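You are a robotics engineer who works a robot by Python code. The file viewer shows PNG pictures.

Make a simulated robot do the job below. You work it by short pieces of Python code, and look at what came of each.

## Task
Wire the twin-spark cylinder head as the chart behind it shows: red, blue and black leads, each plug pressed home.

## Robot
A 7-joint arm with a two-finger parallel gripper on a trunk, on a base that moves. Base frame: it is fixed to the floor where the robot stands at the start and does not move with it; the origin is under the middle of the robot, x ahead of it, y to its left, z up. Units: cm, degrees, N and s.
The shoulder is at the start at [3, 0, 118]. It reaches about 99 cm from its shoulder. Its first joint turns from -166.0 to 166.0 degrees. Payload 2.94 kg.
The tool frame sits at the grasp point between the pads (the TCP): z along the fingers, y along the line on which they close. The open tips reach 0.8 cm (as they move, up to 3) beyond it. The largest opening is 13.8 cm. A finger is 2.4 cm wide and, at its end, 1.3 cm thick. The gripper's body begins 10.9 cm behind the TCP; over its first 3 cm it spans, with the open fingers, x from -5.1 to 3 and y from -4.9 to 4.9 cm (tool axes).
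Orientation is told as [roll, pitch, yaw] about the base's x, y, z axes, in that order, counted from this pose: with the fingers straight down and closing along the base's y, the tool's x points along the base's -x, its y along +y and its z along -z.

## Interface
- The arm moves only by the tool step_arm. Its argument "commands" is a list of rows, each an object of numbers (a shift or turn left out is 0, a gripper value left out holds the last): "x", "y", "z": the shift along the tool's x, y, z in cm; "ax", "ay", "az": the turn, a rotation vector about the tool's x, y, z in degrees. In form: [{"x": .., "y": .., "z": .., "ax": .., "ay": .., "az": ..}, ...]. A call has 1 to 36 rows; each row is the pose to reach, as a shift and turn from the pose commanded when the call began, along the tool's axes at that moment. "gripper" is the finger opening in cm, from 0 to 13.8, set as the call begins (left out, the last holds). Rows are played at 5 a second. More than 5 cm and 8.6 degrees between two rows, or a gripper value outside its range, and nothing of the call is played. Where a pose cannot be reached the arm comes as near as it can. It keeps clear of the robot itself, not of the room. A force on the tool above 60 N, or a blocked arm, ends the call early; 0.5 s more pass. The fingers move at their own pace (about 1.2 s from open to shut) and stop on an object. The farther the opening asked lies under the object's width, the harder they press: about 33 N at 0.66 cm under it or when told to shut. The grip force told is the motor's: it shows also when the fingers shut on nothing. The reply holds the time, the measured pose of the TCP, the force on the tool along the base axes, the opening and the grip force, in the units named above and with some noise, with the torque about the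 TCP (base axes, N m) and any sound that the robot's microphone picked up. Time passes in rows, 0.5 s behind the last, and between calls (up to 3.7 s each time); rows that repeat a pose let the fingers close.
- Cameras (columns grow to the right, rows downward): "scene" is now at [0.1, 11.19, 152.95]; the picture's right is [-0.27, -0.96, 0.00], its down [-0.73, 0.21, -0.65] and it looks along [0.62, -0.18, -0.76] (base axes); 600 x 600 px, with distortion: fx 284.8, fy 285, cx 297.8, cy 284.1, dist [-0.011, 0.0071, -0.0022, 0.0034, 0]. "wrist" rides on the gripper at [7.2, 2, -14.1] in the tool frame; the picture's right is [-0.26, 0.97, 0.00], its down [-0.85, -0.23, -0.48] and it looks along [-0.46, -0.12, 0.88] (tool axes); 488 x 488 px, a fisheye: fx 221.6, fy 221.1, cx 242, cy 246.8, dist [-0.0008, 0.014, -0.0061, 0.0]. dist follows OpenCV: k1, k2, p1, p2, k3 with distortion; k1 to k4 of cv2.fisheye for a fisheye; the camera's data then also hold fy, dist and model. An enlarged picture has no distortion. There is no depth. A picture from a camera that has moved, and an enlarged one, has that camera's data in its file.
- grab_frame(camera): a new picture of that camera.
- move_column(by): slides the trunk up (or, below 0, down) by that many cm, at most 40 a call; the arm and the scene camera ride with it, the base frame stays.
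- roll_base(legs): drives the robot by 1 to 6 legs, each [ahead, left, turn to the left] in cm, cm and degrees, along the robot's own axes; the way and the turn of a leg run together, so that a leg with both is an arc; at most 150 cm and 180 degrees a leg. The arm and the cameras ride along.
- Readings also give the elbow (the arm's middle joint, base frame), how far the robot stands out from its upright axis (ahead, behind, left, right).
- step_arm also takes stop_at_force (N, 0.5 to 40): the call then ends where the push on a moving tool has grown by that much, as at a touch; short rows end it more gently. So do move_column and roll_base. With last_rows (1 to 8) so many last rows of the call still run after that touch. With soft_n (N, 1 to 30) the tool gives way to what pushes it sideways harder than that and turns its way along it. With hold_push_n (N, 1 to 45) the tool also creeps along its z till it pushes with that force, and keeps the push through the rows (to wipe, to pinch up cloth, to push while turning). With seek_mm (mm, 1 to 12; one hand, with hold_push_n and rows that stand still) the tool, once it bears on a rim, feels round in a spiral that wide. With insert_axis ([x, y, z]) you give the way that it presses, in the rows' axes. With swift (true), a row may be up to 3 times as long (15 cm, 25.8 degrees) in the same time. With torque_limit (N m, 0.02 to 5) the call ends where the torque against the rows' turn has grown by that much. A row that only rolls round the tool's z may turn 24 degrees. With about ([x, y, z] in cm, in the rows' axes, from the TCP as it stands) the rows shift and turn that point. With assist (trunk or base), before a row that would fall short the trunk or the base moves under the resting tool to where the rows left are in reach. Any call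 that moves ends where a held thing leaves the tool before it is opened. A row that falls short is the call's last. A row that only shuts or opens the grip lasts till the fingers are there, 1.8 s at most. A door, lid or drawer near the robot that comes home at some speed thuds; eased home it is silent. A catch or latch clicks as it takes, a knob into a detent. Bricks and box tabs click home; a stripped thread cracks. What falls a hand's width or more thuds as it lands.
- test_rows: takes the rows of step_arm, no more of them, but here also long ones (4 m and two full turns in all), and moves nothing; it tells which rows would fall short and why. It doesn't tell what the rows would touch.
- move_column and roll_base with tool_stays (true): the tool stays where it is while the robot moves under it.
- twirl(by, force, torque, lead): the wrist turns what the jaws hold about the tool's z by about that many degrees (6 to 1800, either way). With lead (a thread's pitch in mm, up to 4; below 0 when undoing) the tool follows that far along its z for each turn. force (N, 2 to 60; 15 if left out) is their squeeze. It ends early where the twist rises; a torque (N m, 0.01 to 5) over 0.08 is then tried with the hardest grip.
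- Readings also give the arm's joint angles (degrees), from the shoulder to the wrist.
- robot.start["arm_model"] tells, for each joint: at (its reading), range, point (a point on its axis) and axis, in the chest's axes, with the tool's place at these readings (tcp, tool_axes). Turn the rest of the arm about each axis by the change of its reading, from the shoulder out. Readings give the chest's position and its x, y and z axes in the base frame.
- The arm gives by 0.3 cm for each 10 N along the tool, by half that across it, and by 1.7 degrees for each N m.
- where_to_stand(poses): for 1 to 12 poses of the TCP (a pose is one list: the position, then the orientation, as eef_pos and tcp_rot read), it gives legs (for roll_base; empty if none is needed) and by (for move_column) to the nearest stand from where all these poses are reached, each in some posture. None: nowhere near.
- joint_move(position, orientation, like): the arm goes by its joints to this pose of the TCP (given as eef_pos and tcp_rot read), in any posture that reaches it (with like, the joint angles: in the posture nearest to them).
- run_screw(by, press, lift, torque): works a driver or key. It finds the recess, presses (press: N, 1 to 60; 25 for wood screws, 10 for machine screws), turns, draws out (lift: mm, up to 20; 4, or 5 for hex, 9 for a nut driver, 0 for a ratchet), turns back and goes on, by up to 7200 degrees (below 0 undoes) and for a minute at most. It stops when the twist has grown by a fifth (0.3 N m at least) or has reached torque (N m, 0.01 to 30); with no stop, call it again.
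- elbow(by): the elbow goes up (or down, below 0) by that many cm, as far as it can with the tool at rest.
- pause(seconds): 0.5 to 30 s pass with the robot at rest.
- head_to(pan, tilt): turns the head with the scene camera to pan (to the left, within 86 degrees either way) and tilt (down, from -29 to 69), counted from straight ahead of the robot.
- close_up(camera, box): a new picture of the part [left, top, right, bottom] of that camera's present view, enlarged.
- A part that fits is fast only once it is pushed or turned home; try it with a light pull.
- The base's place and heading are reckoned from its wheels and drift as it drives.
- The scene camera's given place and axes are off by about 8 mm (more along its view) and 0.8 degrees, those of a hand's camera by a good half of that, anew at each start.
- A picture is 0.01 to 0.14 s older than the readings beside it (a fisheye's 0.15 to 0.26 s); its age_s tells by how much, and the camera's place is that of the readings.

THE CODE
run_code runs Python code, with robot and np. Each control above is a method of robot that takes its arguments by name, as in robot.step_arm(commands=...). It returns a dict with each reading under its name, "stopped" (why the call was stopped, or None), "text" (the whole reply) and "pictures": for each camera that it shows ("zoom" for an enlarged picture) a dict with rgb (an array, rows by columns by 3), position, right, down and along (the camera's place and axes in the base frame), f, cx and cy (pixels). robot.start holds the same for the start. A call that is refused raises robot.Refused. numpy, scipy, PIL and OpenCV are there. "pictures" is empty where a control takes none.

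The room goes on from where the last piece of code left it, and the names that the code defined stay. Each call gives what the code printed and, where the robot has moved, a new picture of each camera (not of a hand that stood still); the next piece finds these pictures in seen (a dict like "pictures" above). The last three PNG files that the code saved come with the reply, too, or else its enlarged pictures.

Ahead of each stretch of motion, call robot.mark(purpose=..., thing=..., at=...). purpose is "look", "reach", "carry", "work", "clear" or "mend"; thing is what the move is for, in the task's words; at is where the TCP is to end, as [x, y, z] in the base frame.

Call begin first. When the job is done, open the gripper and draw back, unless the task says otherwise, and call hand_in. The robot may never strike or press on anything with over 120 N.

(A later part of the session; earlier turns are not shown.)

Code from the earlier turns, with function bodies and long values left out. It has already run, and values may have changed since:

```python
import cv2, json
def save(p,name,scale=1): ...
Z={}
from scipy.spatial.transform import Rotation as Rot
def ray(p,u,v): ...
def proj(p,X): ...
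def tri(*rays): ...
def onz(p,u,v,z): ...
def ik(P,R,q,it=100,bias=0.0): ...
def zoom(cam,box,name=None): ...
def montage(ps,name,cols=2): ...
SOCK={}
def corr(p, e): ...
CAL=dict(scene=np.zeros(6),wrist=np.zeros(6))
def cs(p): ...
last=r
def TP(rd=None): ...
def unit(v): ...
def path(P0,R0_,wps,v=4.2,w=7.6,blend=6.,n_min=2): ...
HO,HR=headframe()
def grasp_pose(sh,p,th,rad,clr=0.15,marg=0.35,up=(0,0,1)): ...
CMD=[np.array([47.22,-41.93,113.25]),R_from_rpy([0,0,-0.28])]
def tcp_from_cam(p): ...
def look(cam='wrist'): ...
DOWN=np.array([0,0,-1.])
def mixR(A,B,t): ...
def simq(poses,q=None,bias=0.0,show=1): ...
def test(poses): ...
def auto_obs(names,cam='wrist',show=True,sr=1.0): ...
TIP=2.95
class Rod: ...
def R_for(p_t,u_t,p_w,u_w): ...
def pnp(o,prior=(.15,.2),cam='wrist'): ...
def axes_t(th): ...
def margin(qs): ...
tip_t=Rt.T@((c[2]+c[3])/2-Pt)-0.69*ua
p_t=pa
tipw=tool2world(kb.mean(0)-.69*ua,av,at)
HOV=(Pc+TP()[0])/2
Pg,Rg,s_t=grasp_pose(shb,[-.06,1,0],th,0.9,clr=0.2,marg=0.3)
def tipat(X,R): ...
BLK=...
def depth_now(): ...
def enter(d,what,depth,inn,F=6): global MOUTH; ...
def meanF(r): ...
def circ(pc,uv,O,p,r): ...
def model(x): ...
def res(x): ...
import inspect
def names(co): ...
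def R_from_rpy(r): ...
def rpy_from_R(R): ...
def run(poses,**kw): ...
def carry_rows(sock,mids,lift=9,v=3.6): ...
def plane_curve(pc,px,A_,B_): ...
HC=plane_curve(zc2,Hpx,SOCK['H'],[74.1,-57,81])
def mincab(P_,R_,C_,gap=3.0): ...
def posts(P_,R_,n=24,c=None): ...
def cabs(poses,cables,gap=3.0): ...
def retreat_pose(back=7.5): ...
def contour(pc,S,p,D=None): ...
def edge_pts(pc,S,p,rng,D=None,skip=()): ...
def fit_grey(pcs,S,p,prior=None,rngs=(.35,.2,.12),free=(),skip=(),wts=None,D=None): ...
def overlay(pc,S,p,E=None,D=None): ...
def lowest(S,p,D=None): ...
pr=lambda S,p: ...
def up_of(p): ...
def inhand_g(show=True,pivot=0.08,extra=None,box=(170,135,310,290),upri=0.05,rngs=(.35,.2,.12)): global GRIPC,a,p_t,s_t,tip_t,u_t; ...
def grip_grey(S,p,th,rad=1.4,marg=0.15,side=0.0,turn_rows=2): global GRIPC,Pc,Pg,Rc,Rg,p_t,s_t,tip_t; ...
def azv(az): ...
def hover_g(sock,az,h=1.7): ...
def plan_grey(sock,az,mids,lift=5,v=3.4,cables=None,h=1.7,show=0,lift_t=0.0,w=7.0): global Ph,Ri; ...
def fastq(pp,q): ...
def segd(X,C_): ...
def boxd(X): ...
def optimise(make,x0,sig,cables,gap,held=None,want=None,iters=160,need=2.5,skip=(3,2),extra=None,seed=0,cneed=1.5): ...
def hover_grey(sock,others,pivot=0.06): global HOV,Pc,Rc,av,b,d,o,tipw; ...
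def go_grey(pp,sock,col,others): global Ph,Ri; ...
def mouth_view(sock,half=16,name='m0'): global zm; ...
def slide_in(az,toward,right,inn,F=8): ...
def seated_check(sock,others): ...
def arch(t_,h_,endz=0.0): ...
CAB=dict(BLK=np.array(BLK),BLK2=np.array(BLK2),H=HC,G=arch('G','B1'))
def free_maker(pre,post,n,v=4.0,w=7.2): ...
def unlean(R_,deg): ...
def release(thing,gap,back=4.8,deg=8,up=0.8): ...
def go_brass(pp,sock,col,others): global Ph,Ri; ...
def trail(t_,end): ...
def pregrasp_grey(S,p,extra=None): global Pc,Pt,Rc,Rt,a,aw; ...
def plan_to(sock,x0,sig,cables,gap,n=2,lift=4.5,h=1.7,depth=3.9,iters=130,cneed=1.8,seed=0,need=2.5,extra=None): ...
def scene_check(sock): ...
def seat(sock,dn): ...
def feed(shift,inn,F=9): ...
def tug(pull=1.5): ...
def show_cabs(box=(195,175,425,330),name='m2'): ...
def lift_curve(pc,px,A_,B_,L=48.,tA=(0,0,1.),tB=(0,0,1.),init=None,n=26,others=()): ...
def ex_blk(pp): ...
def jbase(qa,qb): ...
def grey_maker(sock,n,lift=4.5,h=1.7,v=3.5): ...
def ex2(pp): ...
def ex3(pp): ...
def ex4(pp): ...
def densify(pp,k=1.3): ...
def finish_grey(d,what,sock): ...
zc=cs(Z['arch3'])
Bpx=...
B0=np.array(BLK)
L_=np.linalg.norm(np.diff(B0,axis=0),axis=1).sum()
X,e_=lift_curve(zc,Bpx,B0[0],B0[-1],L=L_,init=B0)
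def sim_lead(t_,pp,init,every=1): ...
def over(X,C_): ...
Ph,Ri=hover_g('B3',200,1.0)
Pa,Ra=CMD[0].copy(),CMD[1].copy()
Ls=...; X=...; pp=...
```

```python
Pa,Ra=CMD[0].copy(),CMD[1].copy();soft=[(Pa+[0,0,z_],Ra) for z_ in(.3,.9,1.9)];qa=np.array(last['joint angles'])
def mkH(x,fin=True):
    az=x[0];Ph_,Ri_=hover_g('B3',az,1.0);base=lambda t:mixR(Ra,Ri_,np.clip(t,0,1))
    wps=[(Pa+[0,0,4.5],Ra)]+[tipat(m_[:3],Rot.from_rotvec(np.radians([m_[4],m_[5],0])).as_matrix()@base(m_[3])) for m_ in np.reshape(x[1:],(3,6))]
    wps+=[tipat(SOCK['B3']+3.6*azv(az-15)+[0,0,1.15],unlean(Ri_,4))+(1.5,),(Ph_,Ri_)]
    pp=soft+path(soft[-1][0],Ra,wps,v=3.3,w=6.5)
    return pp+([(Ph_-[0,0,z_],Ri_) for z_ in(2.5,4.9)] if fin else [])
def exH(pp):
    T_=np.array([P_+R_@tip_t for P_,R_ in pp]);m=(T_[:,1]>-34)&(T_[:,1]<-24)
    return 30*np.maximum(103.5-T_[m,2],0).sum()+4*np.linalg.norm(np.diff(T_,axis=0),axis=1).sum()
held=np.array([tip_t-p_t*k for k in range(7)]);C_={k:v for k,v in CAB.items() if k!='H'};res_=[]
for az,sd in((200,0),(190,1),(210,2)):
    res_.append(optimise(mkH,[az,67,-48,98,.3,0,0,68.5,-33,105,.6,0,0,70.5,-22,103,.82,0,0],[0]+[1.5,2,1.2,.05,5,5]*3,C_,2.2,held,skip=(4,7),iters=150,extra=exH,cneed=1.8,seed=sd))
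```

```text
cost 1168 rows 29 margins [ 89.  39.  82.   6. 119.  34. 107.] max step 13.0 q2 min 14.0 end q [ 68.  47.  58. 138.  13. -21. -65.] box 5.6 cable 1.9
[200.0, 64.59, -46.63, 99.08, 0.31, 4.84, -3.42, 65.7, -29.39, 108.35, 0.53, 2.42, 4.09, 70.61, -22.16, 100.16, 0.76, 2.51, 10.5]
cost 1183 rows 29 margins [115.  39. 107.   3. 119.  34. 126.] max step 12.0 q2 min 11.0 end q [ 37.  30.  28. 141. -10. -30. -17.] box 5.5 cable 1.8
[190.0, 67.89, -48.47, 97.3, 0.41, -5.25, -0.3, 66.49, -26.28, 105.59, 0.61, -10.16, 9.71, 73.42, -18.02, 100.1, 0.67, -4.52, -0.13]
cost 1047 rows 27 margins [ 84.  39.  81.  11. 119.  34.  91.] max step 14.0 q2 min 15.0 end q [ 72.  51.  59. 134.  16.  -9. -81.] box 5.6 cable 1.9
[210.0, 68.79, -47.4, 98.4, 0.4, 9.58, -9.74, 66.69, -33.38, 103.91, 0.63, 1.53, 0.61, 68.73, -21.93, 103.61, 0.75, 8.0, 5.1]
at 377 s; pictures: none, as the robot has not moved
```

```python
def mkH(x,fin=True):
    az=x[0];Ph_,Ri_=hover_g('B3',az,1.0);base=lambda t:mixR(Ra,Ri_,np.clip(t,0,1))
    wps=[(Pa+[0,0,4.5],Ra)]+[tipat(m_[:3],Rot.from_rotvec(np.radians([m_[4],m_[5],0])).as_matrix()@base(m_[3])) for m_ in np.reshape(x[1:],(3,6))]
    wps+=[tipat(SOCK['B3']+[-5.6,0.2,1.0],unlean(Ri_,4))+(1.5,),(Ph_,Ri_)]
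    pp=soft+path(soft[-1][0],Ra,wps,v=3.3,w=6.5)
    return pp+([(Ph_-[0,0,z_],Ri_) for z_ in(2.5,4.9)] if fin else [])
x0=res_[2][1].copy();x0[0]=207
pp,x_=optimise(mkH,x0,[0]+[1.5,2,1.2,.05,5,5]*3,C_,2.2,held,skip=(4,6),iters=170,extra=exH,cneed=1.8,seed=5)
ps=densify(mkH(x_,False),1.15);qs=simq(ps,show=0);Ls=sim_lead('H',ps,HC[1:-1])
for (P_,R_),q_,X in list(zip(ps,qs,Ls))[10:]:print((P_+R_@tip_t).round(1),q_.round(),{k:v[0] for k,v in cabs([(P_,R_)],dict(BLK=CAB['BLK'],E=CAB['E'],F=CAB['F']),2.2).items()},over(X,CAB['E']),'corner z',round((P_+R_@[-1.2,0,TIP])[2],1))
print(len(ps))
```

```text
cost 1189 rows 27 margins [ 79.  39.  77.   6. 119.  34.  89.] max step 15.0 q2 min 17.0 end q [ 72.  51.  61. 135.  21. -13. -83.] box 4.2 cable 1.6
[207.0, 67.94, -43.35, 98.42, 0.39, 10.81, -12.06, 66.83, -33.02, 103.72, 0.61, 6.89, -4.44, 69.41, -21.68, 104.05, 0.76, 14.56, 3.05]
[ 67.5 -49.2  93.6] [ 55.  42.  31.  88. -27.  60. -48.] {'BLK': 6.5, 'E': 11.5, 'F': 18.5} [] corner z 96.3
[ 67.6 -47.1  95.3] [ 60.  38.  35.  92. -22.  57. -50.] {'BLK': 6.2, 'E': 10.8, 'F': 18.6} [] corner z 98.4
[ 67.7 -44.9  96.9] [ 64.  35.  39.  96. -17.  55. -53.] {'BLK': 6.2, 'E': 10.1, 'F': 18.8} [] corner z 100.5
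[ 67.7 -42.7  98.4] [ 69.  31.  42. 100. -12.  52. -55.] {'BLK': 6.6, 'E': 9.7, 'F': 18.8} [] corner z 102.3
[ 67.6 -40.3  99.9] [ 73.  28.  46. 104.  -8.  51. -57.] {'BLK': 7.2, 'E': 8.0, 'F': 17.7} [] corner z 104.0
[ 67.3 -37.8 101.2] [ 76.  24.  49. 108.  -3.  49. -59.] {'BLK': 7.8, 'E': 6.5, 'F': 16.7} [] corner z 105.6
[ 67.2 -35.1 102.4] [ 79.  21.  52. 111.   2.  48. -61.] {'BLK': 8.5, 'E': 5.0, 'F': 15.7} [] corner z 106.8
[ 67.3 -32.3 103.2] [ 82.  19.  55. 113.   7.  48. -62.] {'BLK': 8.9, 'E': 3.5, 'F': 14.4} [] corner z 107.8
[ 67.7 -29.4 103.6] [ 83.  18.  58. 115.  11.  47. -62.] {'BLK': 8.7, 'E': 2.3, 'F': 13.2} [5.3, 17.8] corner z 108.4
[ 68.3 -26.4 103.7] [ 83.  18.  60. 117.  15.  46. -63.] {'BLK': 8.4, 'E': 1.7, 'F': 12.1} [5.3] corner z 108.6
[ 69.  -23.6 103.3] [ 84.  18.  62. 119.  18.  43. -63.] {'BLK': 7.6, 'E': 2.5, 'F': 10.5} [5.7] corner z 108.2
[ 69.5 -21.5 102. ] [ 84.  19.  64. 123.  22.  38. -65.] {'BLK': 6.3, 'E': 3.7, 'F': 9.1} [5.8] corner z 107.1
[ 70. -20. 100.] [ 85.  21.  67. 128.  24.  29. -69.] {'BLK': 4.5, 'E': 4.9, 'F': 8.4} [5.3] corner z 105.2
[ 70.3 -18.8  97.6] [ 85.  24.  69. 134.  26.  18. -73.] {'BLK': 2.5, 'E': 5.8, 'F': 8.1} [4.4] corner z 103.0
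[ 70.8 -17.7  95.2] [ 84.  30.  70. 139.  27.   5. -76.] {'BLK': 1.7, 'E': 6.8, 'F': 7.9} [3.2] corner z 100.7
[ 72.1 -17.1  93.8] [ 81.  35.  69. 140.  26.  -3. -78.] {'BLK': 1.5, 'E': 6.9, 'F': 7.3} [2.8] corner z 99.4
[ 74.1 -17.   93.5] [ 78.  39.  67. 139.  25.  -6. -79.] {'BLK': 0.2, 'E': 5.9, 'F': 6.4} [3.3] corner z 99.2
[ 75.7 -17.1  93.5] [ 77.  41.  66. 137.  24.  -6. -79.] {'BLK': 0.1, 'E': 5.1, 'F': 6.0} [3.8] corner z 99.2
[ 76.6 -17.1  93.5] [ 76.  42.  66. 135.  24.  -6. -79.] {'BLK': 0.4, 'E': 4.6, 'F': 5.9} [4.1] corner z 99.2
29
at 377 s; pictures: none, as the robot has not moved
```

```python
Ph,Ri=ps[-1]
if test(ps):
    robot.mark(purpose='carry',thing='blue lead from H, grey plug to BACK 3',at=[float(x) for x in Ph-[0,0,4.9]])
    r=run(ps)
    if not r['stopped']:hover_grey('F3',['F2','F4','F1']);d=SOCK['B3']-tipw;print('d to B3',d)
```

```text
TEST: every row is in reach
t 383.0 P [75.46, -17.97, 100.55] rpy [0.1, -44.2, 27.0] F [0.1, 0.4, -0.8] gap 2.18 33.1 q [ 75.  41.  64. 135.  17.  -5. -72.] err [ 0.05 -0.14  0.07] 0.26 chest [24.18, -15.29, 118.17]
  > joints allow a turn about the tool's z of: [330.0, -200.0]
F3 89 [-0.04  0.12]; F2 92 [-0.06  0.12]; F4 94 [-0.02  0.11]; F1 82 [-0.08  0.07]; 
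in hand: theta 45.0 skew 0.1 shoulder a 3.06 u -1.36 y 0.12 lead 2.93 tip [3.97 0.13 5.88] {}
view err [-0.12  0.02 -0.01 -0.04 -0.06  0.07] res 0.3
d [-7.89 -0.13 -0.9 ] plug axis [-0.02 -0.   -1.  ] scene px of tip [82.28 -4.18]
d to B3 [-0.1   0.1  -0.89]
at 383 s; pictures: scene, wrist, obs.png, m1.png
```

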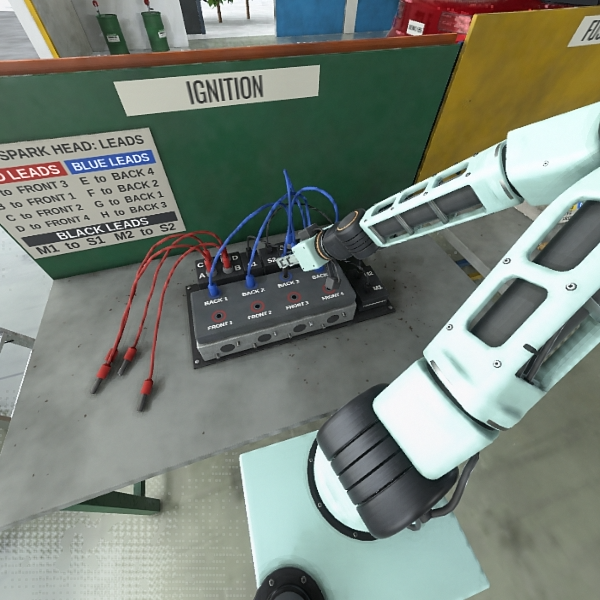

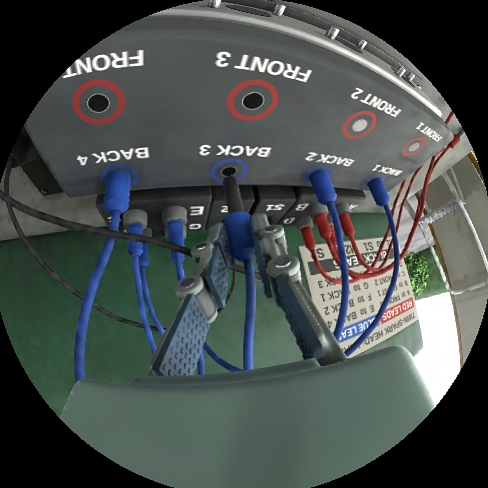

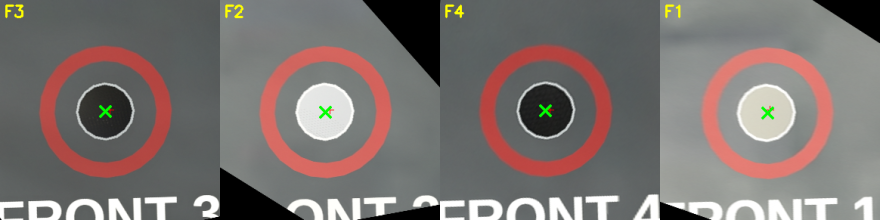

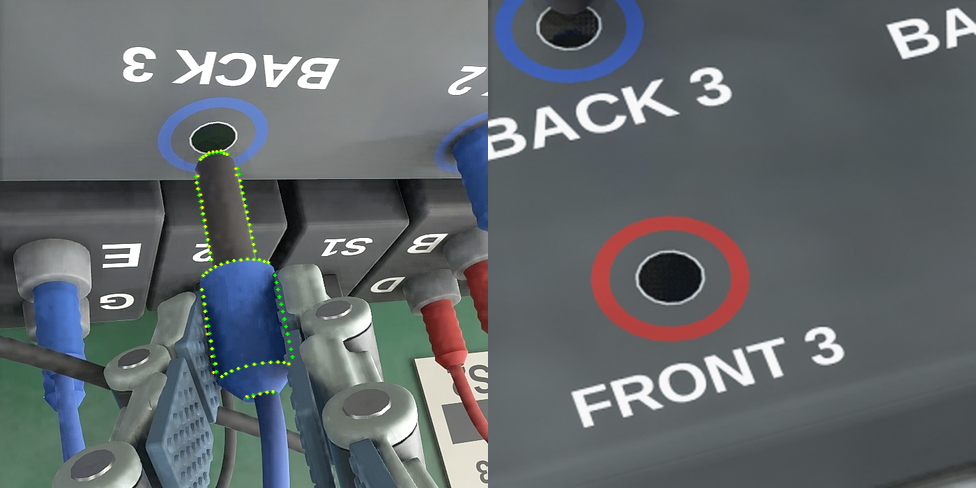

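```python
def enter(d,what,depth,inn,F=6):
    global MOUTH
    Pa,R_=CMD[0].copy(),CMD[1].copy();M=Pa+d;MOUTH=HOV[2]+d[2]
    robot.mark(purpose='work',thing=what,at=[float(x) for x in M-[0,0,depth]])
    zs=[.2,.4,.65]+list(np.arange(1.0,inn+.01,.45))
    fr=[(.6,.22),(1,.45),(1,.66),(1,.85)] if d[2]<-1.2 else [(.8,.25),(1,.5),(1,.78)]
    r=run([(Pa+d*[s_,s_,t_],R_) for s_,t_ in fr]+[(M,R_)]+[(M-[0,0,z_],R_) for z_ in zs],stop_at_force=F)
    dn=depth_now();print('in by',round(dn,2));return dn
sn=finish_grey(d+[0.02,0.01,0],'blue lead from H into BACK 3','B3')
```

```text
t 385.3 P [75.51, -17.76, 97.87] rpy [-0.2, -44.2, 27.2] F [0.0, -2.0, 4.3] gap 2.18 33.0 q [ 72.  45.  61. 135.  15.  -9. -73.] err [ 0.18 -0.04  0.18] 0.27 chest [24.15, -15.19, 118.29]
  > joints allow a turn about the tool's z of: [330.0, -190.0]
in by 1.7
t 388.4 P [75.47, -17.88, 95.63] rpy [0.0, -44.4, 27.1] F [0.9, -0.2, 3.2] gap 2.18 32.7 q [ 71.  49.  59. 135.  12. -12. -73.] err [ 0.14 -0.16  0.  ] 0.11 chest [24.18, -15.17, 118.25]
  > joints allow a turn about the tool's z of: [330.0, -190.0]
  > heard: snap
  > stopped in row 11: the force on the tool changed by as much as was asked; the commanded pose now lies on the row's line, as far along as the tool got
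  STOPPED stopped in row 11: the force on the tool changed by as much as was asked; the commanded pose now lies on the row's line, as far along as the tool got
in by 3.99 of 3.9
t 389.3 P [75.49, -17.86, 95.64] rpy [-0.1, -44.2, 27.0] F [2.8, -2.4, -7.9] gap 2.18 32.8 q [ 71.  49.  58. 135.  12. -12. -73.] err [ 0.16 -0.14 -0.33] 0.25 chest [24.23, -15.23, 118.25]
  > mean force: [2.06, -2.37, -8.19]
  > joints allow a turn about the tool's z of: [330.0, -190.0]
pull -8.19 rose 0.01
seated True
at 389 s; pictures: scene, wrist, m0.png
```

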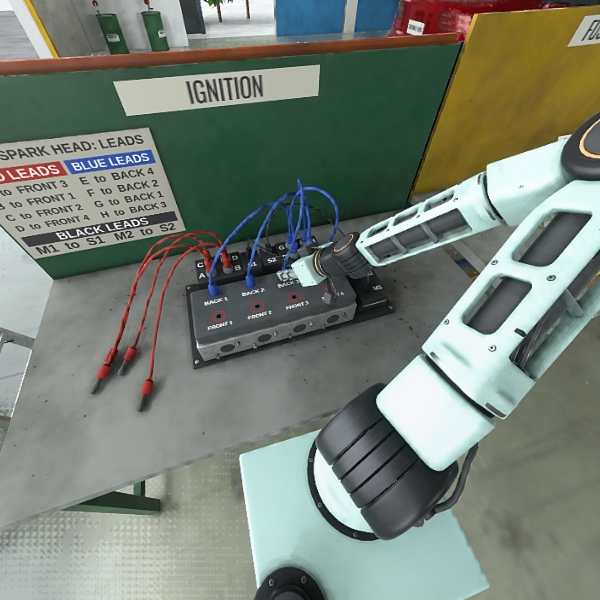

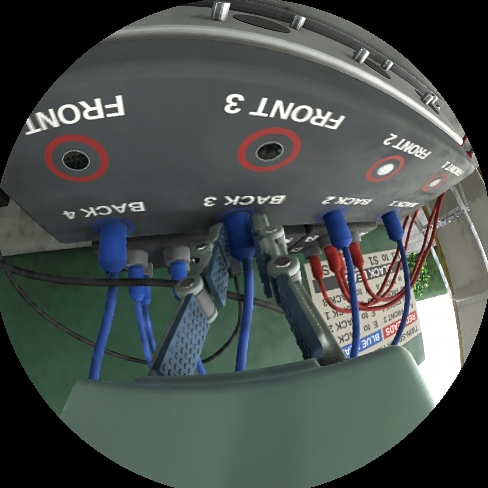

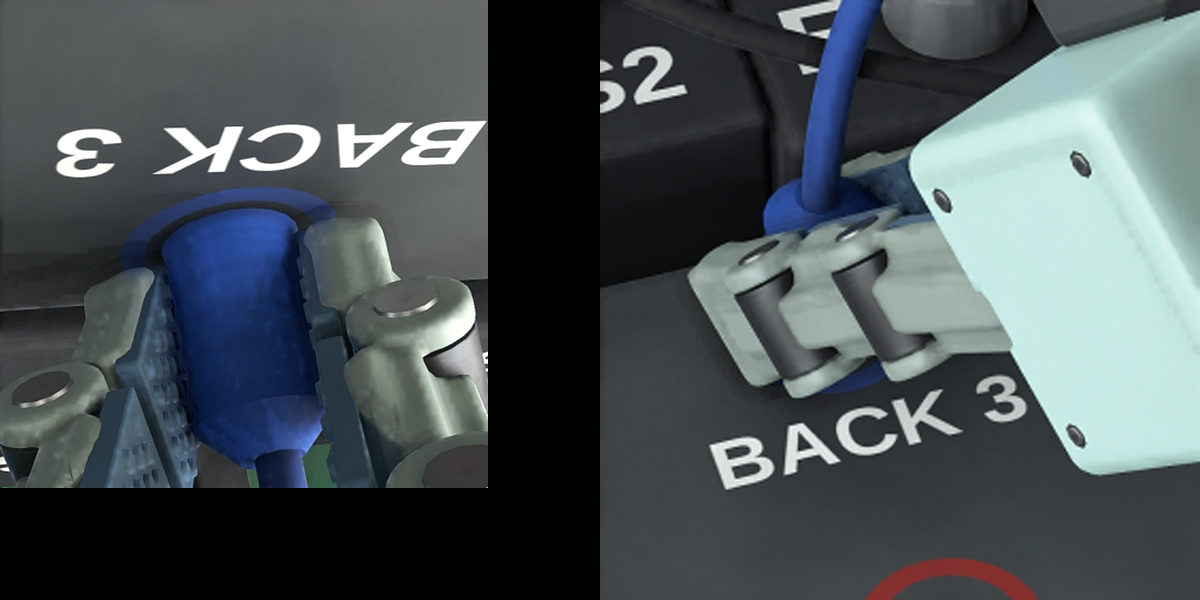

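```python
look('scene');Z['r1']=zoom('scene',[125,205,245,325]);Z['r2']=zoom('scene',[80,280,190,390]);Z['r3']=zoom('scene',[80,335,165,420])
save(Z['r1'],'a.png');save(Z['r2'],'b.png');save(Z['r3'],'c.png')
```

```text
at 389 s; pictures: a.png, b.png, c.png
```

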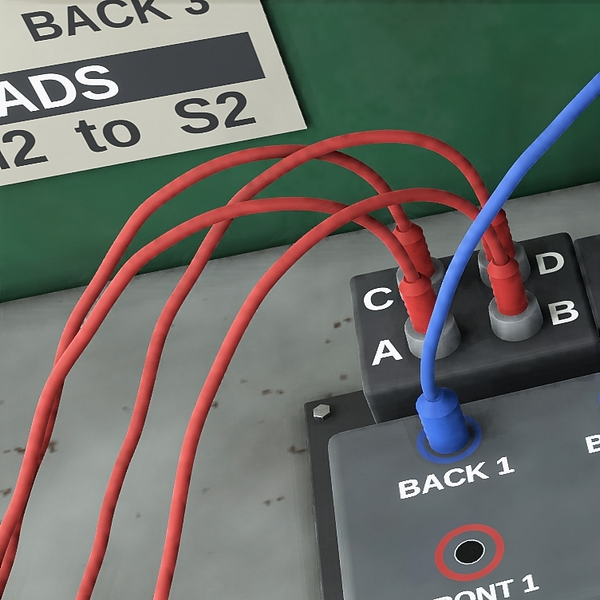

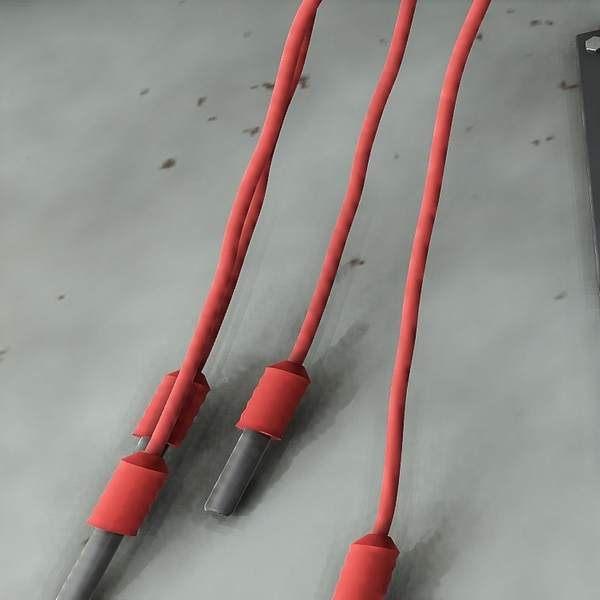

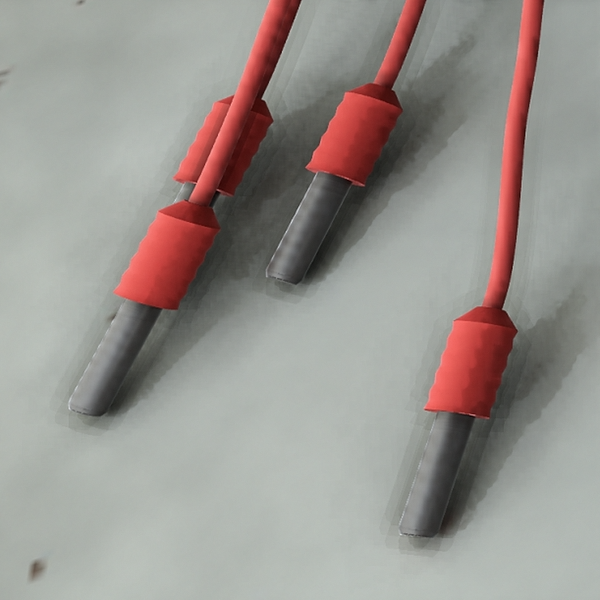

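```python
zr=cs(Z['r3']);RG={};ims=[]
low=lambda S,p:[(lowest(S,p)-80)/.02]
for nm,(u1,v1),(u2,v2) in(('B',(457,402),(421,524)),('D',(336,170),(286,270)),('A',(148,290),(89,402))):
    t_=onz(zr,u2,v2,80.63);s_=onz(zr,u1,v1,81.5);S4,p4,_,E4,st=fit_grey([zr],s_,t_-s_,low,rngs=(.25,.15,.1),skip=('cone',));RG[nm]=(S4,p4);print(nm,S4,p4,np.degrees(np.arctan2(p4[1],p4[0])).round());ims.append(overlay(zr,S4,p4,E4[0]))
s_=onz(zr,207,180,81.5);r_=onz(zr,243,108,82.2);RG['C']=(s_,unit(s_-r_));print('C',RG['C'])
montage(ims,'m0',3)
sv=cs(seen['scene']);print('leg',onz(sv,140,535,0),onz(sv,160,510,0),onz(sv,20,365,0))
for sx,sy in((24,8),(22,8),(24,14),(21,14)):
    c_=np.array([sx,sy,118.2]);o_=[]
    for nm in 'ADCB':
        P_,R_,_=grasp_pose(*RG[nm],42,1.5,0,.15);q_,e=ik(P_-c_,R_,np.array([-15,70,0,60,20,70,20.]),100);o_.append((nm,round(q_[3]),round(q_[5]),round(e,1)))
    pa_,ua_=axes_t(42)
    for sk,az in(('F3',180),('F4',180),('F2',180),('F2',200),('F1',180),('F1',205)):
        Ri_=R_for(pa_,ua_,DOWN,azv(az));Pi_=SOCK[sk]-Ri_@(3.15*pa_-1.35*ua_);q_,e=ik(Pi_-c_,Ri_,np.array([20,25,0,135,-20,-30,10.]),100);o_.append((sk,az,round(q_[3]),round(e,1)))
    print(sx,sy,o_)
save(zoom('scene',[0,400,260,600]),'a.png')
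```

```text
B [58.61 24.29 81.05] [-0.96  0.28 -0.02] 164.0
D [68.86 29.05 81.63] [-0.82  0.52 -0.26] 148.0
A [66.14 35.49 81.12] [-0.89  0.44 -0.13] 154.0
C (array([70.1 , 33.79, 81.5 ]), array([-0.85,  0.47, -0.25]))
leg [38.23 56.5   0.  ] [44.21 48.87  0.  ] [133.55 125.8    0.  ]
24 8 [('A', 69, 74, np.float64(0.0)), ('D', 80, 65, np.float64(0.0)), ('C', 69, 71, np.float64(0.0)), ('B', 84, 74, np.float64(0.0)), ('F3', 180, 134, np.float64(0.0)), ('F4', 180, 119, np.float64(0.0)), ('F2', 180, 147, np.float64(0.0)), ('F2', 200, 138, np.float64(0.0)), ('F1', 180, 147, np.float64(8.8)), ('F1', 205, 146, np.float64(0.0))]
22 8 [('A', 63, 78, np.float64(0.0)), ('D', 74, 68, np.float64(0.0)), ('C', 63, 74, np.float64(0.0)), ('B', 79, 78, np.float64(0.0)), ('F3', 180, 132, np.float64(0.0)), ('F4', 180, 117, np.float64(0.0)), ('F2', 180, 144, np.float64(0.0)), ('F2', 200, 135, np.float64(0.0)), ('F1', 180, 147, np.float64(4.7)), ('F1', 205, 143, np.float64(0.0))]
24 14 [('A', 74, 74, np.float64(0.0)), ('D', 82, 66, np.float64(0.0)), ('C', 74, 70, np.float64(0.0)), ('B', 86, 75, np.float64(0.0)), ('F3', 180, 126, np.float64(0.0)), ('F4', 180, 108, np.float64(0.0)), ('F2', 180, 140, np.float64(0.0)), ('F2', 200, 130, np.float64(0.0)), ('F1', 180, 147, np.float64(4.3)), ('F1', 205, 140, np.float64(0.0))]
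21 14 [('A', 65, 79, np.float64(0.0)), ('D', 74, 70, np.float64(0.0)), ('C', 64, 75, np.float64(0.0)), ('B', 78, 79, np.float64(0.0)), ('F3', 180, 122, np.float64(0.0)), ('F4', 180, 105, np.float64(0.0)), ('F2', 180, 136, np.float64(0.0)), ('F2', 200, 126, np.float64(0.0)), ('F1', 180, 146, np.float64(0.0)), ('F1', 205, 136, np.float64(0.0))]
at 389 s; pictures: m0.png, a.png
```

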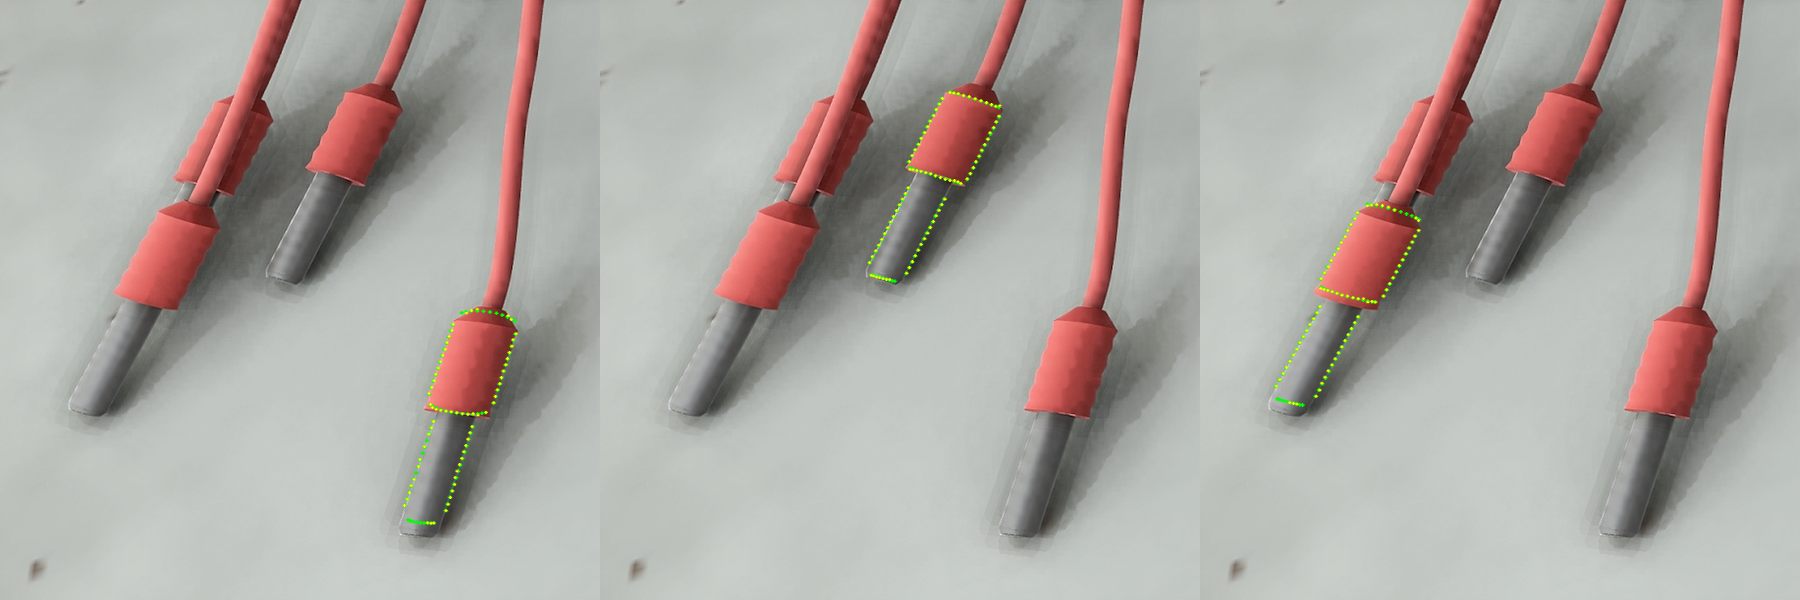

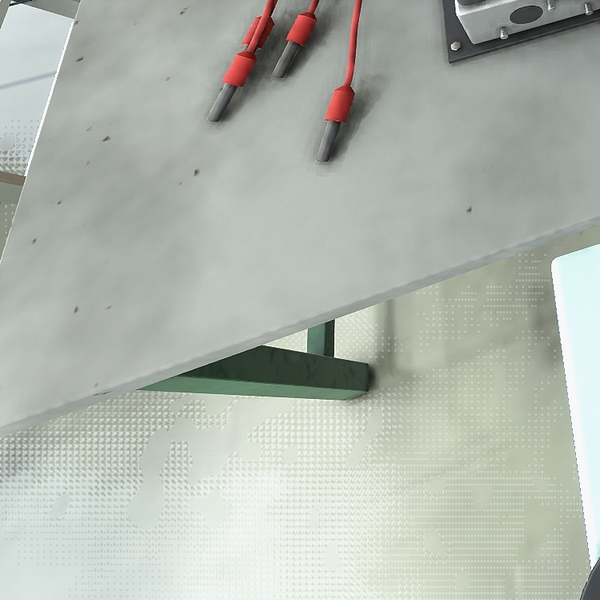

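```python
Z['o_before']=auto_obs(['F1','F2','F3'],cam='scene',show=False)
pre=release('blue lead plug in BACK 3',2.85,back=5.5,deg=4,up=1.0)
ps=path(*CMD,pre+[(np.array([66,-19.5,103.5]),unlean(CMD[1],22))],v=3.5);qs=simq(ps,show=0);print(len(ps),margin(qs),qs[-1].round(),cabs(ps[3:],{k:v for k,v in CAB.items() if k!='H'},2.85))
if test(ps):r=run(ps)
Z['arch4']=show_cabs((195,160,355,320))
```

```text
F1 97 [ 0.   -0.02]; F2 97 [ 0.   -0.02]; F3 77 [ 0.   -0.02]; 
t 390.1 P [75.37, -17.95, 95.45] rpy [-0.1, -44.3, 27.0] F [0.5, -1.2, 2.6] gap 2.86 0.2 q [ 71.  49.  58. 135.  12. -13. -73.] err [ 0.04 -0.23 -0.1 ] 0.16 chest [24.01, -15.35, 118.18]
  > joints allow a turn about the tool's z of: [330.0, -190.0]
7 (array([ 85.,  71.,  82.,   9., 144.,  92.,  99.]), np.float64(10.0)) [ 72.   9.  59. 136.  18.  23. -58.] {'BLK': (1.9, 0), 'BLK2': (15.5, 0), 'G': (14.6, 0), 'F': (9.4, 0), 'E': (6.4, 0)}
TEST: every row is in reach
t 392.0 P [65.95, -19.5, 103.46] rpy [0.2, -22.2, 26.8] F [0.6, 0.0, 0.2] gap 2.82 0.0 q [ 74.   9.  61. 136.  17.  23. -57.] err [-0.05  0.   -0.04] 0.27 chest [24.03, -15.35, 118.17]
  > joints allow a turn about the tool's z of: [240.0, -190.0]
at 392 s; pictures: scene, wrist, m2.png
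```

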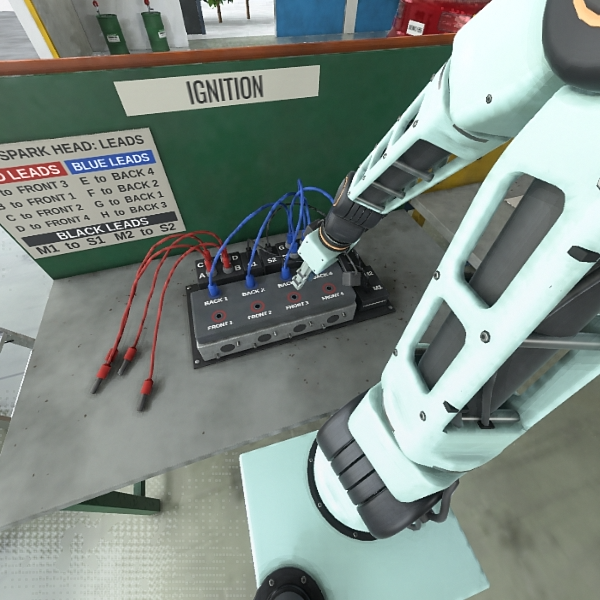

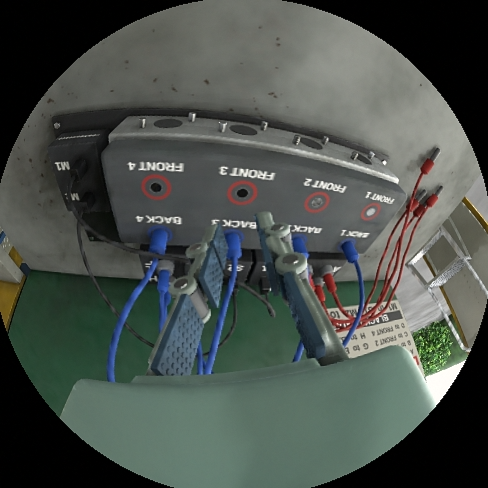

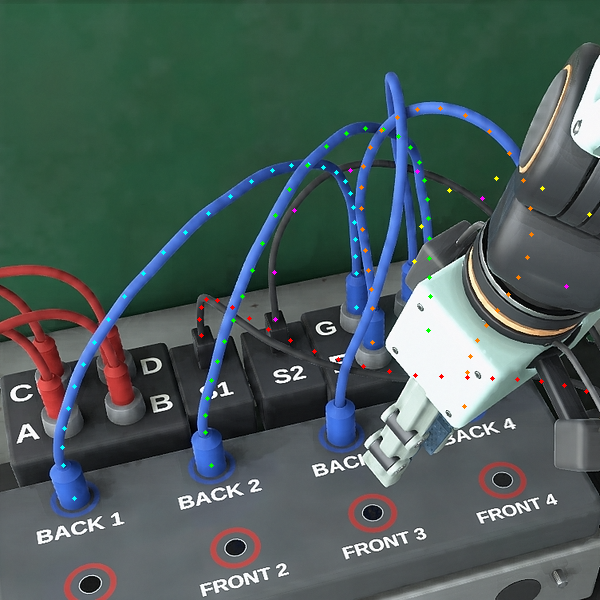

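```python
Z['wide_old']=seen['wrist']
Pg,Rg,_=grasp_pose(*RG['A'],42,1.5,0,.15)
robot.mark(purpose='reach',thing='red lead from A, grey plug',at=[float(x) for x in Pg])
old=dict(last)
last=robot.roll_base(legs=[[-8,26,0]]);print(last['text'])
Pcam,Rcam=tcp_from_cam(look());CMD[:]=[(TP()[0]+Pcam)/2,Rot.from_matrix(np.array([TP()[1],Rcam])).mean().as_matrix()]
look('scene');o1=auto_obs(['F1','F2','F3','F4'],cam='scene',show=True,sr=1.5)
```

```text
clock: 394.7
eef_pos: [57.91, 7.31, 103.49]
tcp_rot: [-0.1, -22.3, 27.2]
wrist_force: [-0.5, 0.2, -0.8]
ft_torque: [-0.03, 0.0, 0.0]
finger_gap: 2.82
finger_force: 0.0
joint angles: [73.9, 9.3, 60.5, 136.4, 16.9, 23.2, -56.8]
elbow: [24.03, 4.58, 153.27]
trunk travel left (down, up): [-40.2, 5.2]
robot x, y, heading: [16.46, 11.0, 0.2]
stands out: [45.0, 28.3, 28.3, 28.3]
chest position: [16.14, 11.29, 118.17]
chest axes: [[1.0, -0.0006, 0.0006], [0.0006, 1.0, -0.0007], [-0.0006, 0.0007, 1.0]]
head pan, tilt: [-15.9, 49.6]
F1 2 [0.64 1.26]; F2 40 [ 0.08 -0.08]; F3 84 [ 0.1 -0.1]; F4 80 [ 0.14 -0.1 ];
at 395 s; pictures: scene, wrist, obs.png
```

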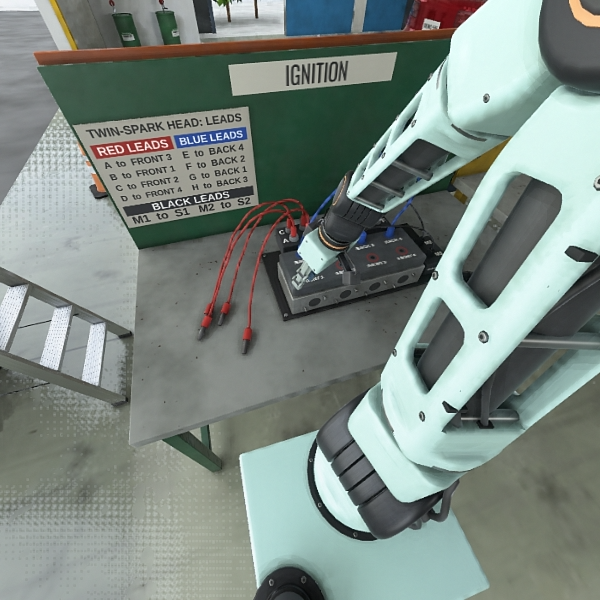

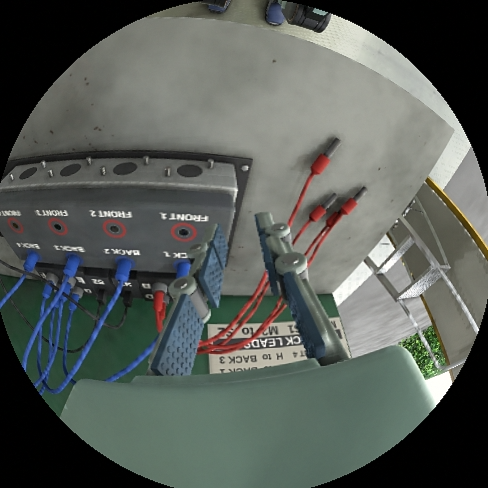

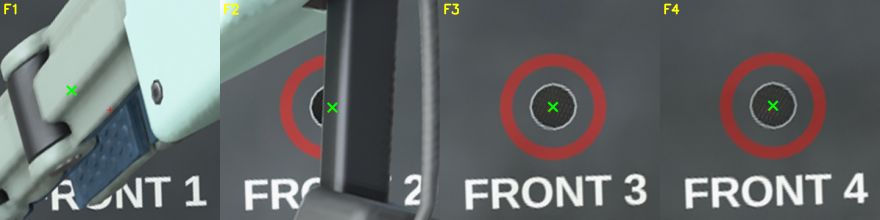

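```python
Rz0=Rot.from_rotvec([0,0,0.003]).as_matrix();c0=SOCK['F3'].copy()
mv=lambda X:(np.asarray(X,float)-c0)@Rz0.T+c0+[0.1,-0.1,0]
for k_ in SOCK:SOCK[k_]=mv(SOCK[k_])
HO=mv(HO)*[1,1,0];HR=Rz0@HR
for k_ in CAB:CAB[k_]=mv(CAB[k_])
o2=auto_obs(['F1','F2','F3','F4'],show=False)
def moved(pc):
    q_=dict(pc);q_['position']=mv(pc['position'])
    for k_ in('right','down','along'):q_[k_]=Rz0@np.array(pc[k_])
    q_.pop('sm',None);return q_
Z['chart2']=zoom('scene',[65,70,265,270])
zs=zoom('scene',[185,290,260,365]);zw=zoom('wrist',[295,130,395,230]);Z['rs']=zs;Z['rw']=zw
save(zs,'a.png');save(zw,'b.png');save(Z['chart2'],'c.png')
```

```text
F1 99 [-0.14  0.22]; F2 97 [-0.12  0.18]; F3 89 [-0.12  0.16]; F4 83 [-0.12  0.14];
at 395 s; pictures: a.png, b.png, c.png
```

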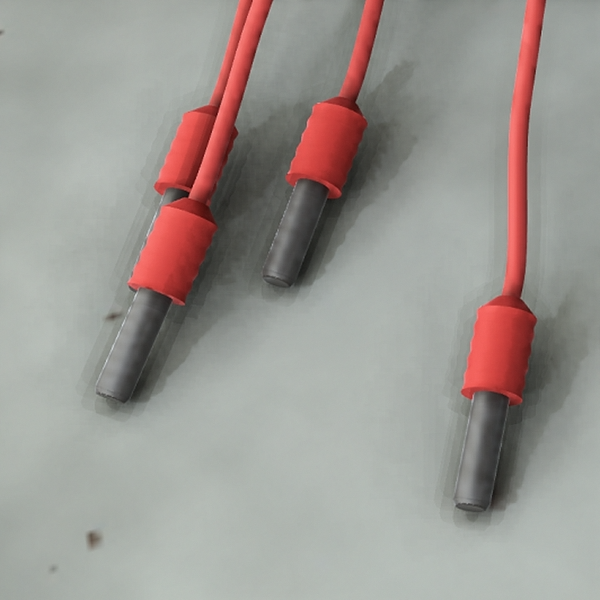

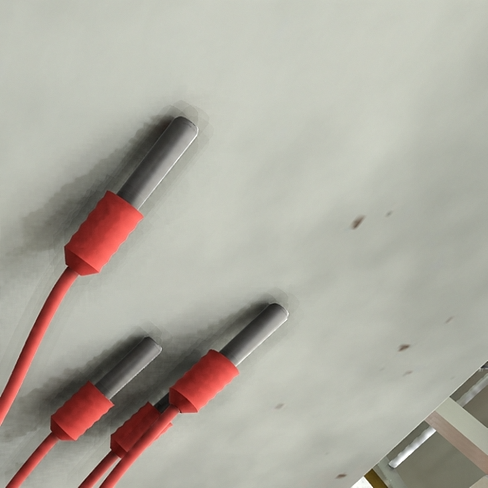

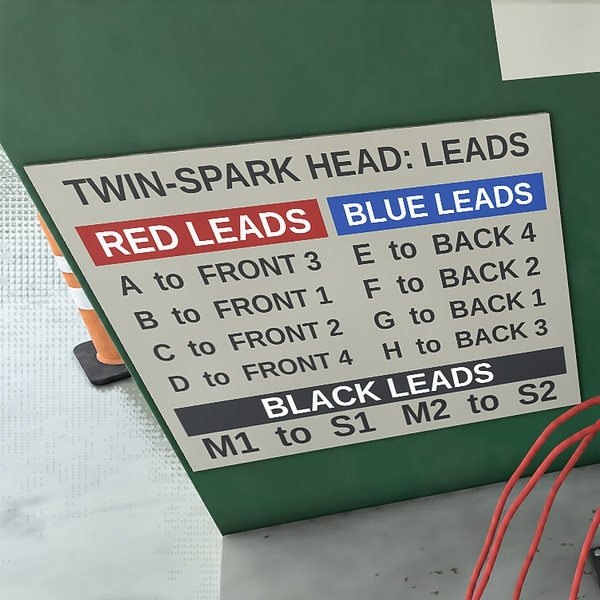

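```python
e=pnp(o2);zwc=corr(Z['rw'],CAL['wrist']+e);zsc=cs(Z['rs'])
pts={'B':(((471,503),(188,125)),((491,392),(127,204)),((511,297),(73,271))),'D':(((279,277),(153,344)),((315,183),(100,394)),((347,100),(55,434))),'A':(((112,392),(280,310)),((156,290),(225,361)),((198,203),(176,408))),'C':(None,((178,187),(155,414)),((216,108),(116,452)))}
ims=[]
for nm,v in pts.items():
    T_=[tri(ray(zsc,*x[0]),ray(zwc,*x[1])) if x else None for x in v];print(nm,[(t[0].round(2).tolist(),t[1][0]) for t in T_ if t])
    S_=T_[1][0];p_=unit((T_[0][0] if T_[0] else S_)-T_[2][0])
    if nm!='C':
        S_,p_,_,E4,st=fit_grey([zsc,zwc],S_,p_,None,rngs=(.2,.12),skip=('cone','rear'));print('   fit',S_,p_,'lowest',round(lowest(S_,p_),2))
    RG[nm]=(S_,p_);ims.append(overlay(zsc,S_,p_)[:488,:488] if nm!='B' else overlay(zwc,S_,p_))
montage(ims,'m0',4)
Z['rs2']=zoom('scene',[195,185,345,335]);save(Z['rs2'],'a.png')
```

```text
view err [-0.24  0.04  0.1  -0.05 -0.   -0.  ] res 0.5
B [([54.45, 25.51, 80.84], 0.05), ([57.96, 24.08, 81.78], 0.09), ([61.27, 22.74, 82.42], 0.04)]
   fit [58.01 24.13 81.49] [-0.9   0.37 -0.24] lowest 79.96
D [([65.54, 30.9, 80.76], 0.06), ([68.93, 29.05, 81.47], 0.03), ([71.97, 27.33, 82.09], 0.09)]
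   fit [68.94 29.2  81.28] [-0.86  0.48 -0.19] lowest 79.91
A [([62.23, 37.13, 80.81], 0.1), ([65.32, 35.1, 81.93], 0.13), ([68.12, 33.16, 82.99], 0.0)]
   fit [65.43 35.22 81.7 ] [-0.77  0.55 -0.33] lowest 79.85
C [([70.44, 34.14, 80.92], 0.15), ([72.9, 32.24, 82.11], 0.13)]
at 395 s; pictures: m0.png, a.png
```

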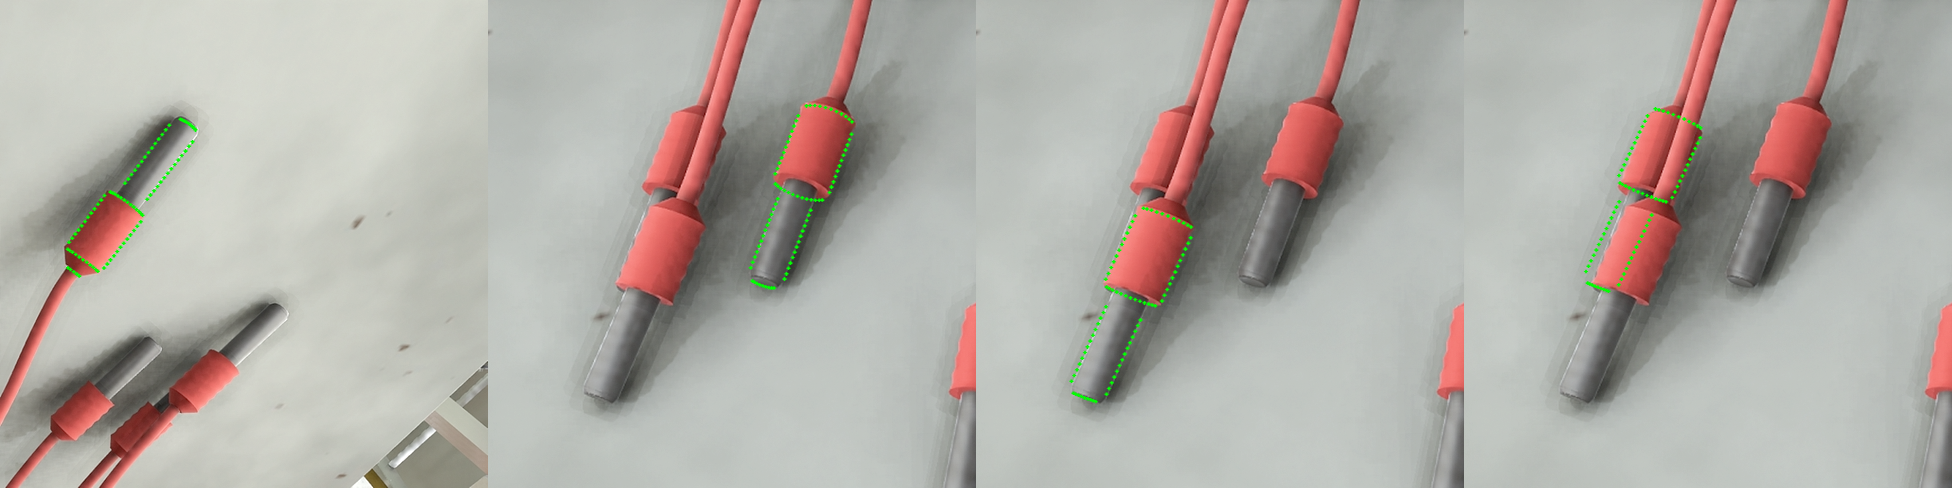

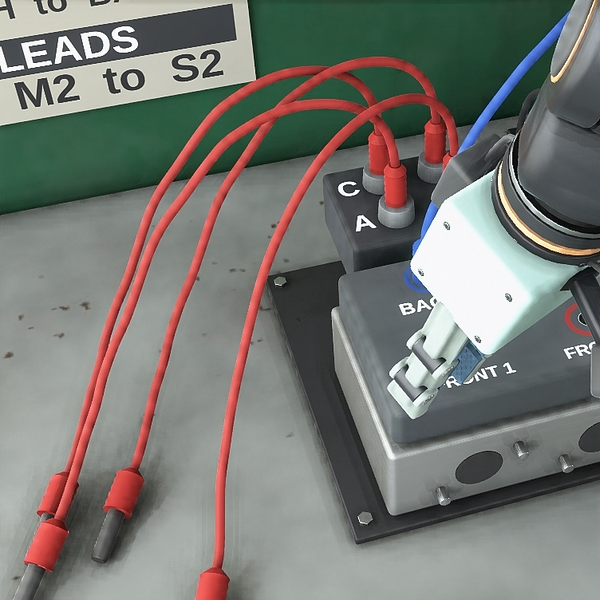

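```python
RG['C']=(np.array([70.4,34.15,81.2]),unit([-0.79,0.57,-0.17]));RG['A']=(np.array([65.4,35.2,81.85]),unit([-0.77,0.55,-0.33]));RG['D']=(np.array([68.94,29.15,81.38]),unit([-0.86,0.48,-0.2]))
zc=cs(Z['rs2'])
PX=dict(A=[(388,138),(370,113),(335,103),(290,107),(240,128),(200,172),(160,230),(132,300),(108,370),(88,440),(70,495)],
 C=[(374,105),(352,82),(315,71),(270,79),(225,103),(185,150),(152,205),(125,280),(103,350),(85,410),(76,445)],
 D=[(432,95),(412,70),(375,61),(335,70),(295,96),(255,145),(222,195),(195,265),(175,325),(155,385),(142,445)],
 B=[(448,125),(432,103),(405,99),(365,115),(325,155),(292,205),(265,270),(245,345),(228,420),(220,490),(219,545)])
for nm,px in PX.items():
    S_,p_=RG[nm];B_=S_-3.65*p_;A_=SOCK[nm]+[0,0,3.6]
    X,e_=lift_curve(zc,px,A_,B_,tB=-p_,init=trail(nm,B_*[1,1,0])[1:]);CAB[nm]=np.r_[[SOCK[nm]],X];print(nm,round(e_,2),X[::3].round(1).tolist())
zo=moved(cs(Z['arch4']))
Hpx=[(412,230),(408,170),(401,115),(393,80),(389,76),(391,95),(398,150),(395,210),(383,275),(365,330),(348,375)]
X,e_=lift_curve(zo,Hpx,SOCK['H']+[0,0,3.6],SOCK['B3']+[0,0,3.65],init=arch('H','B3')[1:-1]+np.sin(np.linspace(0,np.pi,13))[:,None]*[0,0,2]);CAB['H']=np.r_[[SOCK['H']],X,[SOCK['B3']]];print('H',round(e_,2),X[::2].round(1).tolist())
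wc=corr(seen['wrist'],CAL['wrist']+e);im=np.ascontiguousarray(cv2.resize(np.asarray(seen['wrist']['rgb']).astype(np.uint8),(976,976)))
for k_,C_ in CAB.items():
    for X in C_:cv2.circle(im,tuple(int(2*x+.5) for x in proj(wc,X)),2,(0,255,0) if k_ in 'ABCD' else (255,255,0),-1)
montage([im],'m0',1)
```

```text
A 0.01 [[84.0, 2.9, 97.1], [84.1, 4.9, 102.1], [83.7, 9.9, 104.4], [82.5, 15.2, 103.5], [80.8, 19.5, 100.6], [78.8, 23.0, 96.8], [76.5, 25.9, 92.6], [73.8, 28.5, 88.5], [70.7, 31.2, 84.9]]
C 0.04 [[88.4, 3.1, 97.1], [88.1, 5.1, 102.1], [87.4, 9.9, 104.5], [86.3, 15.2, 103.4], [85.0, 19.5, 100.2], [83.5, 22.8, 96.0], [81.8, 25.4, 91.5], [79.5, 28.0, 87.2], [76.2, 30.7, 83.6]]
D 0.03 [[88.6, -1.7, 97.1], [88.2, 0.2, 102.1], [87.5, 5.1, 104.3], [86.2, 10.3, 103.1], [84.6, 14.4, 99.9], [82.8, 17.8, 95.8], [80.8, 20.6, 91.5], [78.3, 23.2, 87.3], [74.9, 25.8, 83.7]]
B 0.01 [[84.2, -1.9, 97.1], [83.6, -0.1, 102.2], [81.8, 4.6, 104.3], [79.4, 9.4, 103.1], [76.8, 13.0, 99.9], [74.2, 15.9, 96.0], [71.4, 18.3, 91.8], [68.3, 20.2, 87.7], [64.4, 21.8, 84.1]]
H 0.04 [[89.4, -26.7, 97.1], [89.7, -26.6, 100.8], [90.0, -26.4, 104.4], [89.9, -26.0, 108.1], [88.9, -25.2, 111.6], [86.8, -24.2, 114.4], [83.6, -23.3, 116.0], [80.1, -22.3, 115.6], [77.3, -21.5, 113.5], [75.6, -20.5, 110.4], [75.1, -19.5, 106.9], [75.4, -18.6, 103.3], [76.1, -17.9, 99.7], [76.7, -17.2, 96.2]]
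at 395 s; pictures: m0.png
```

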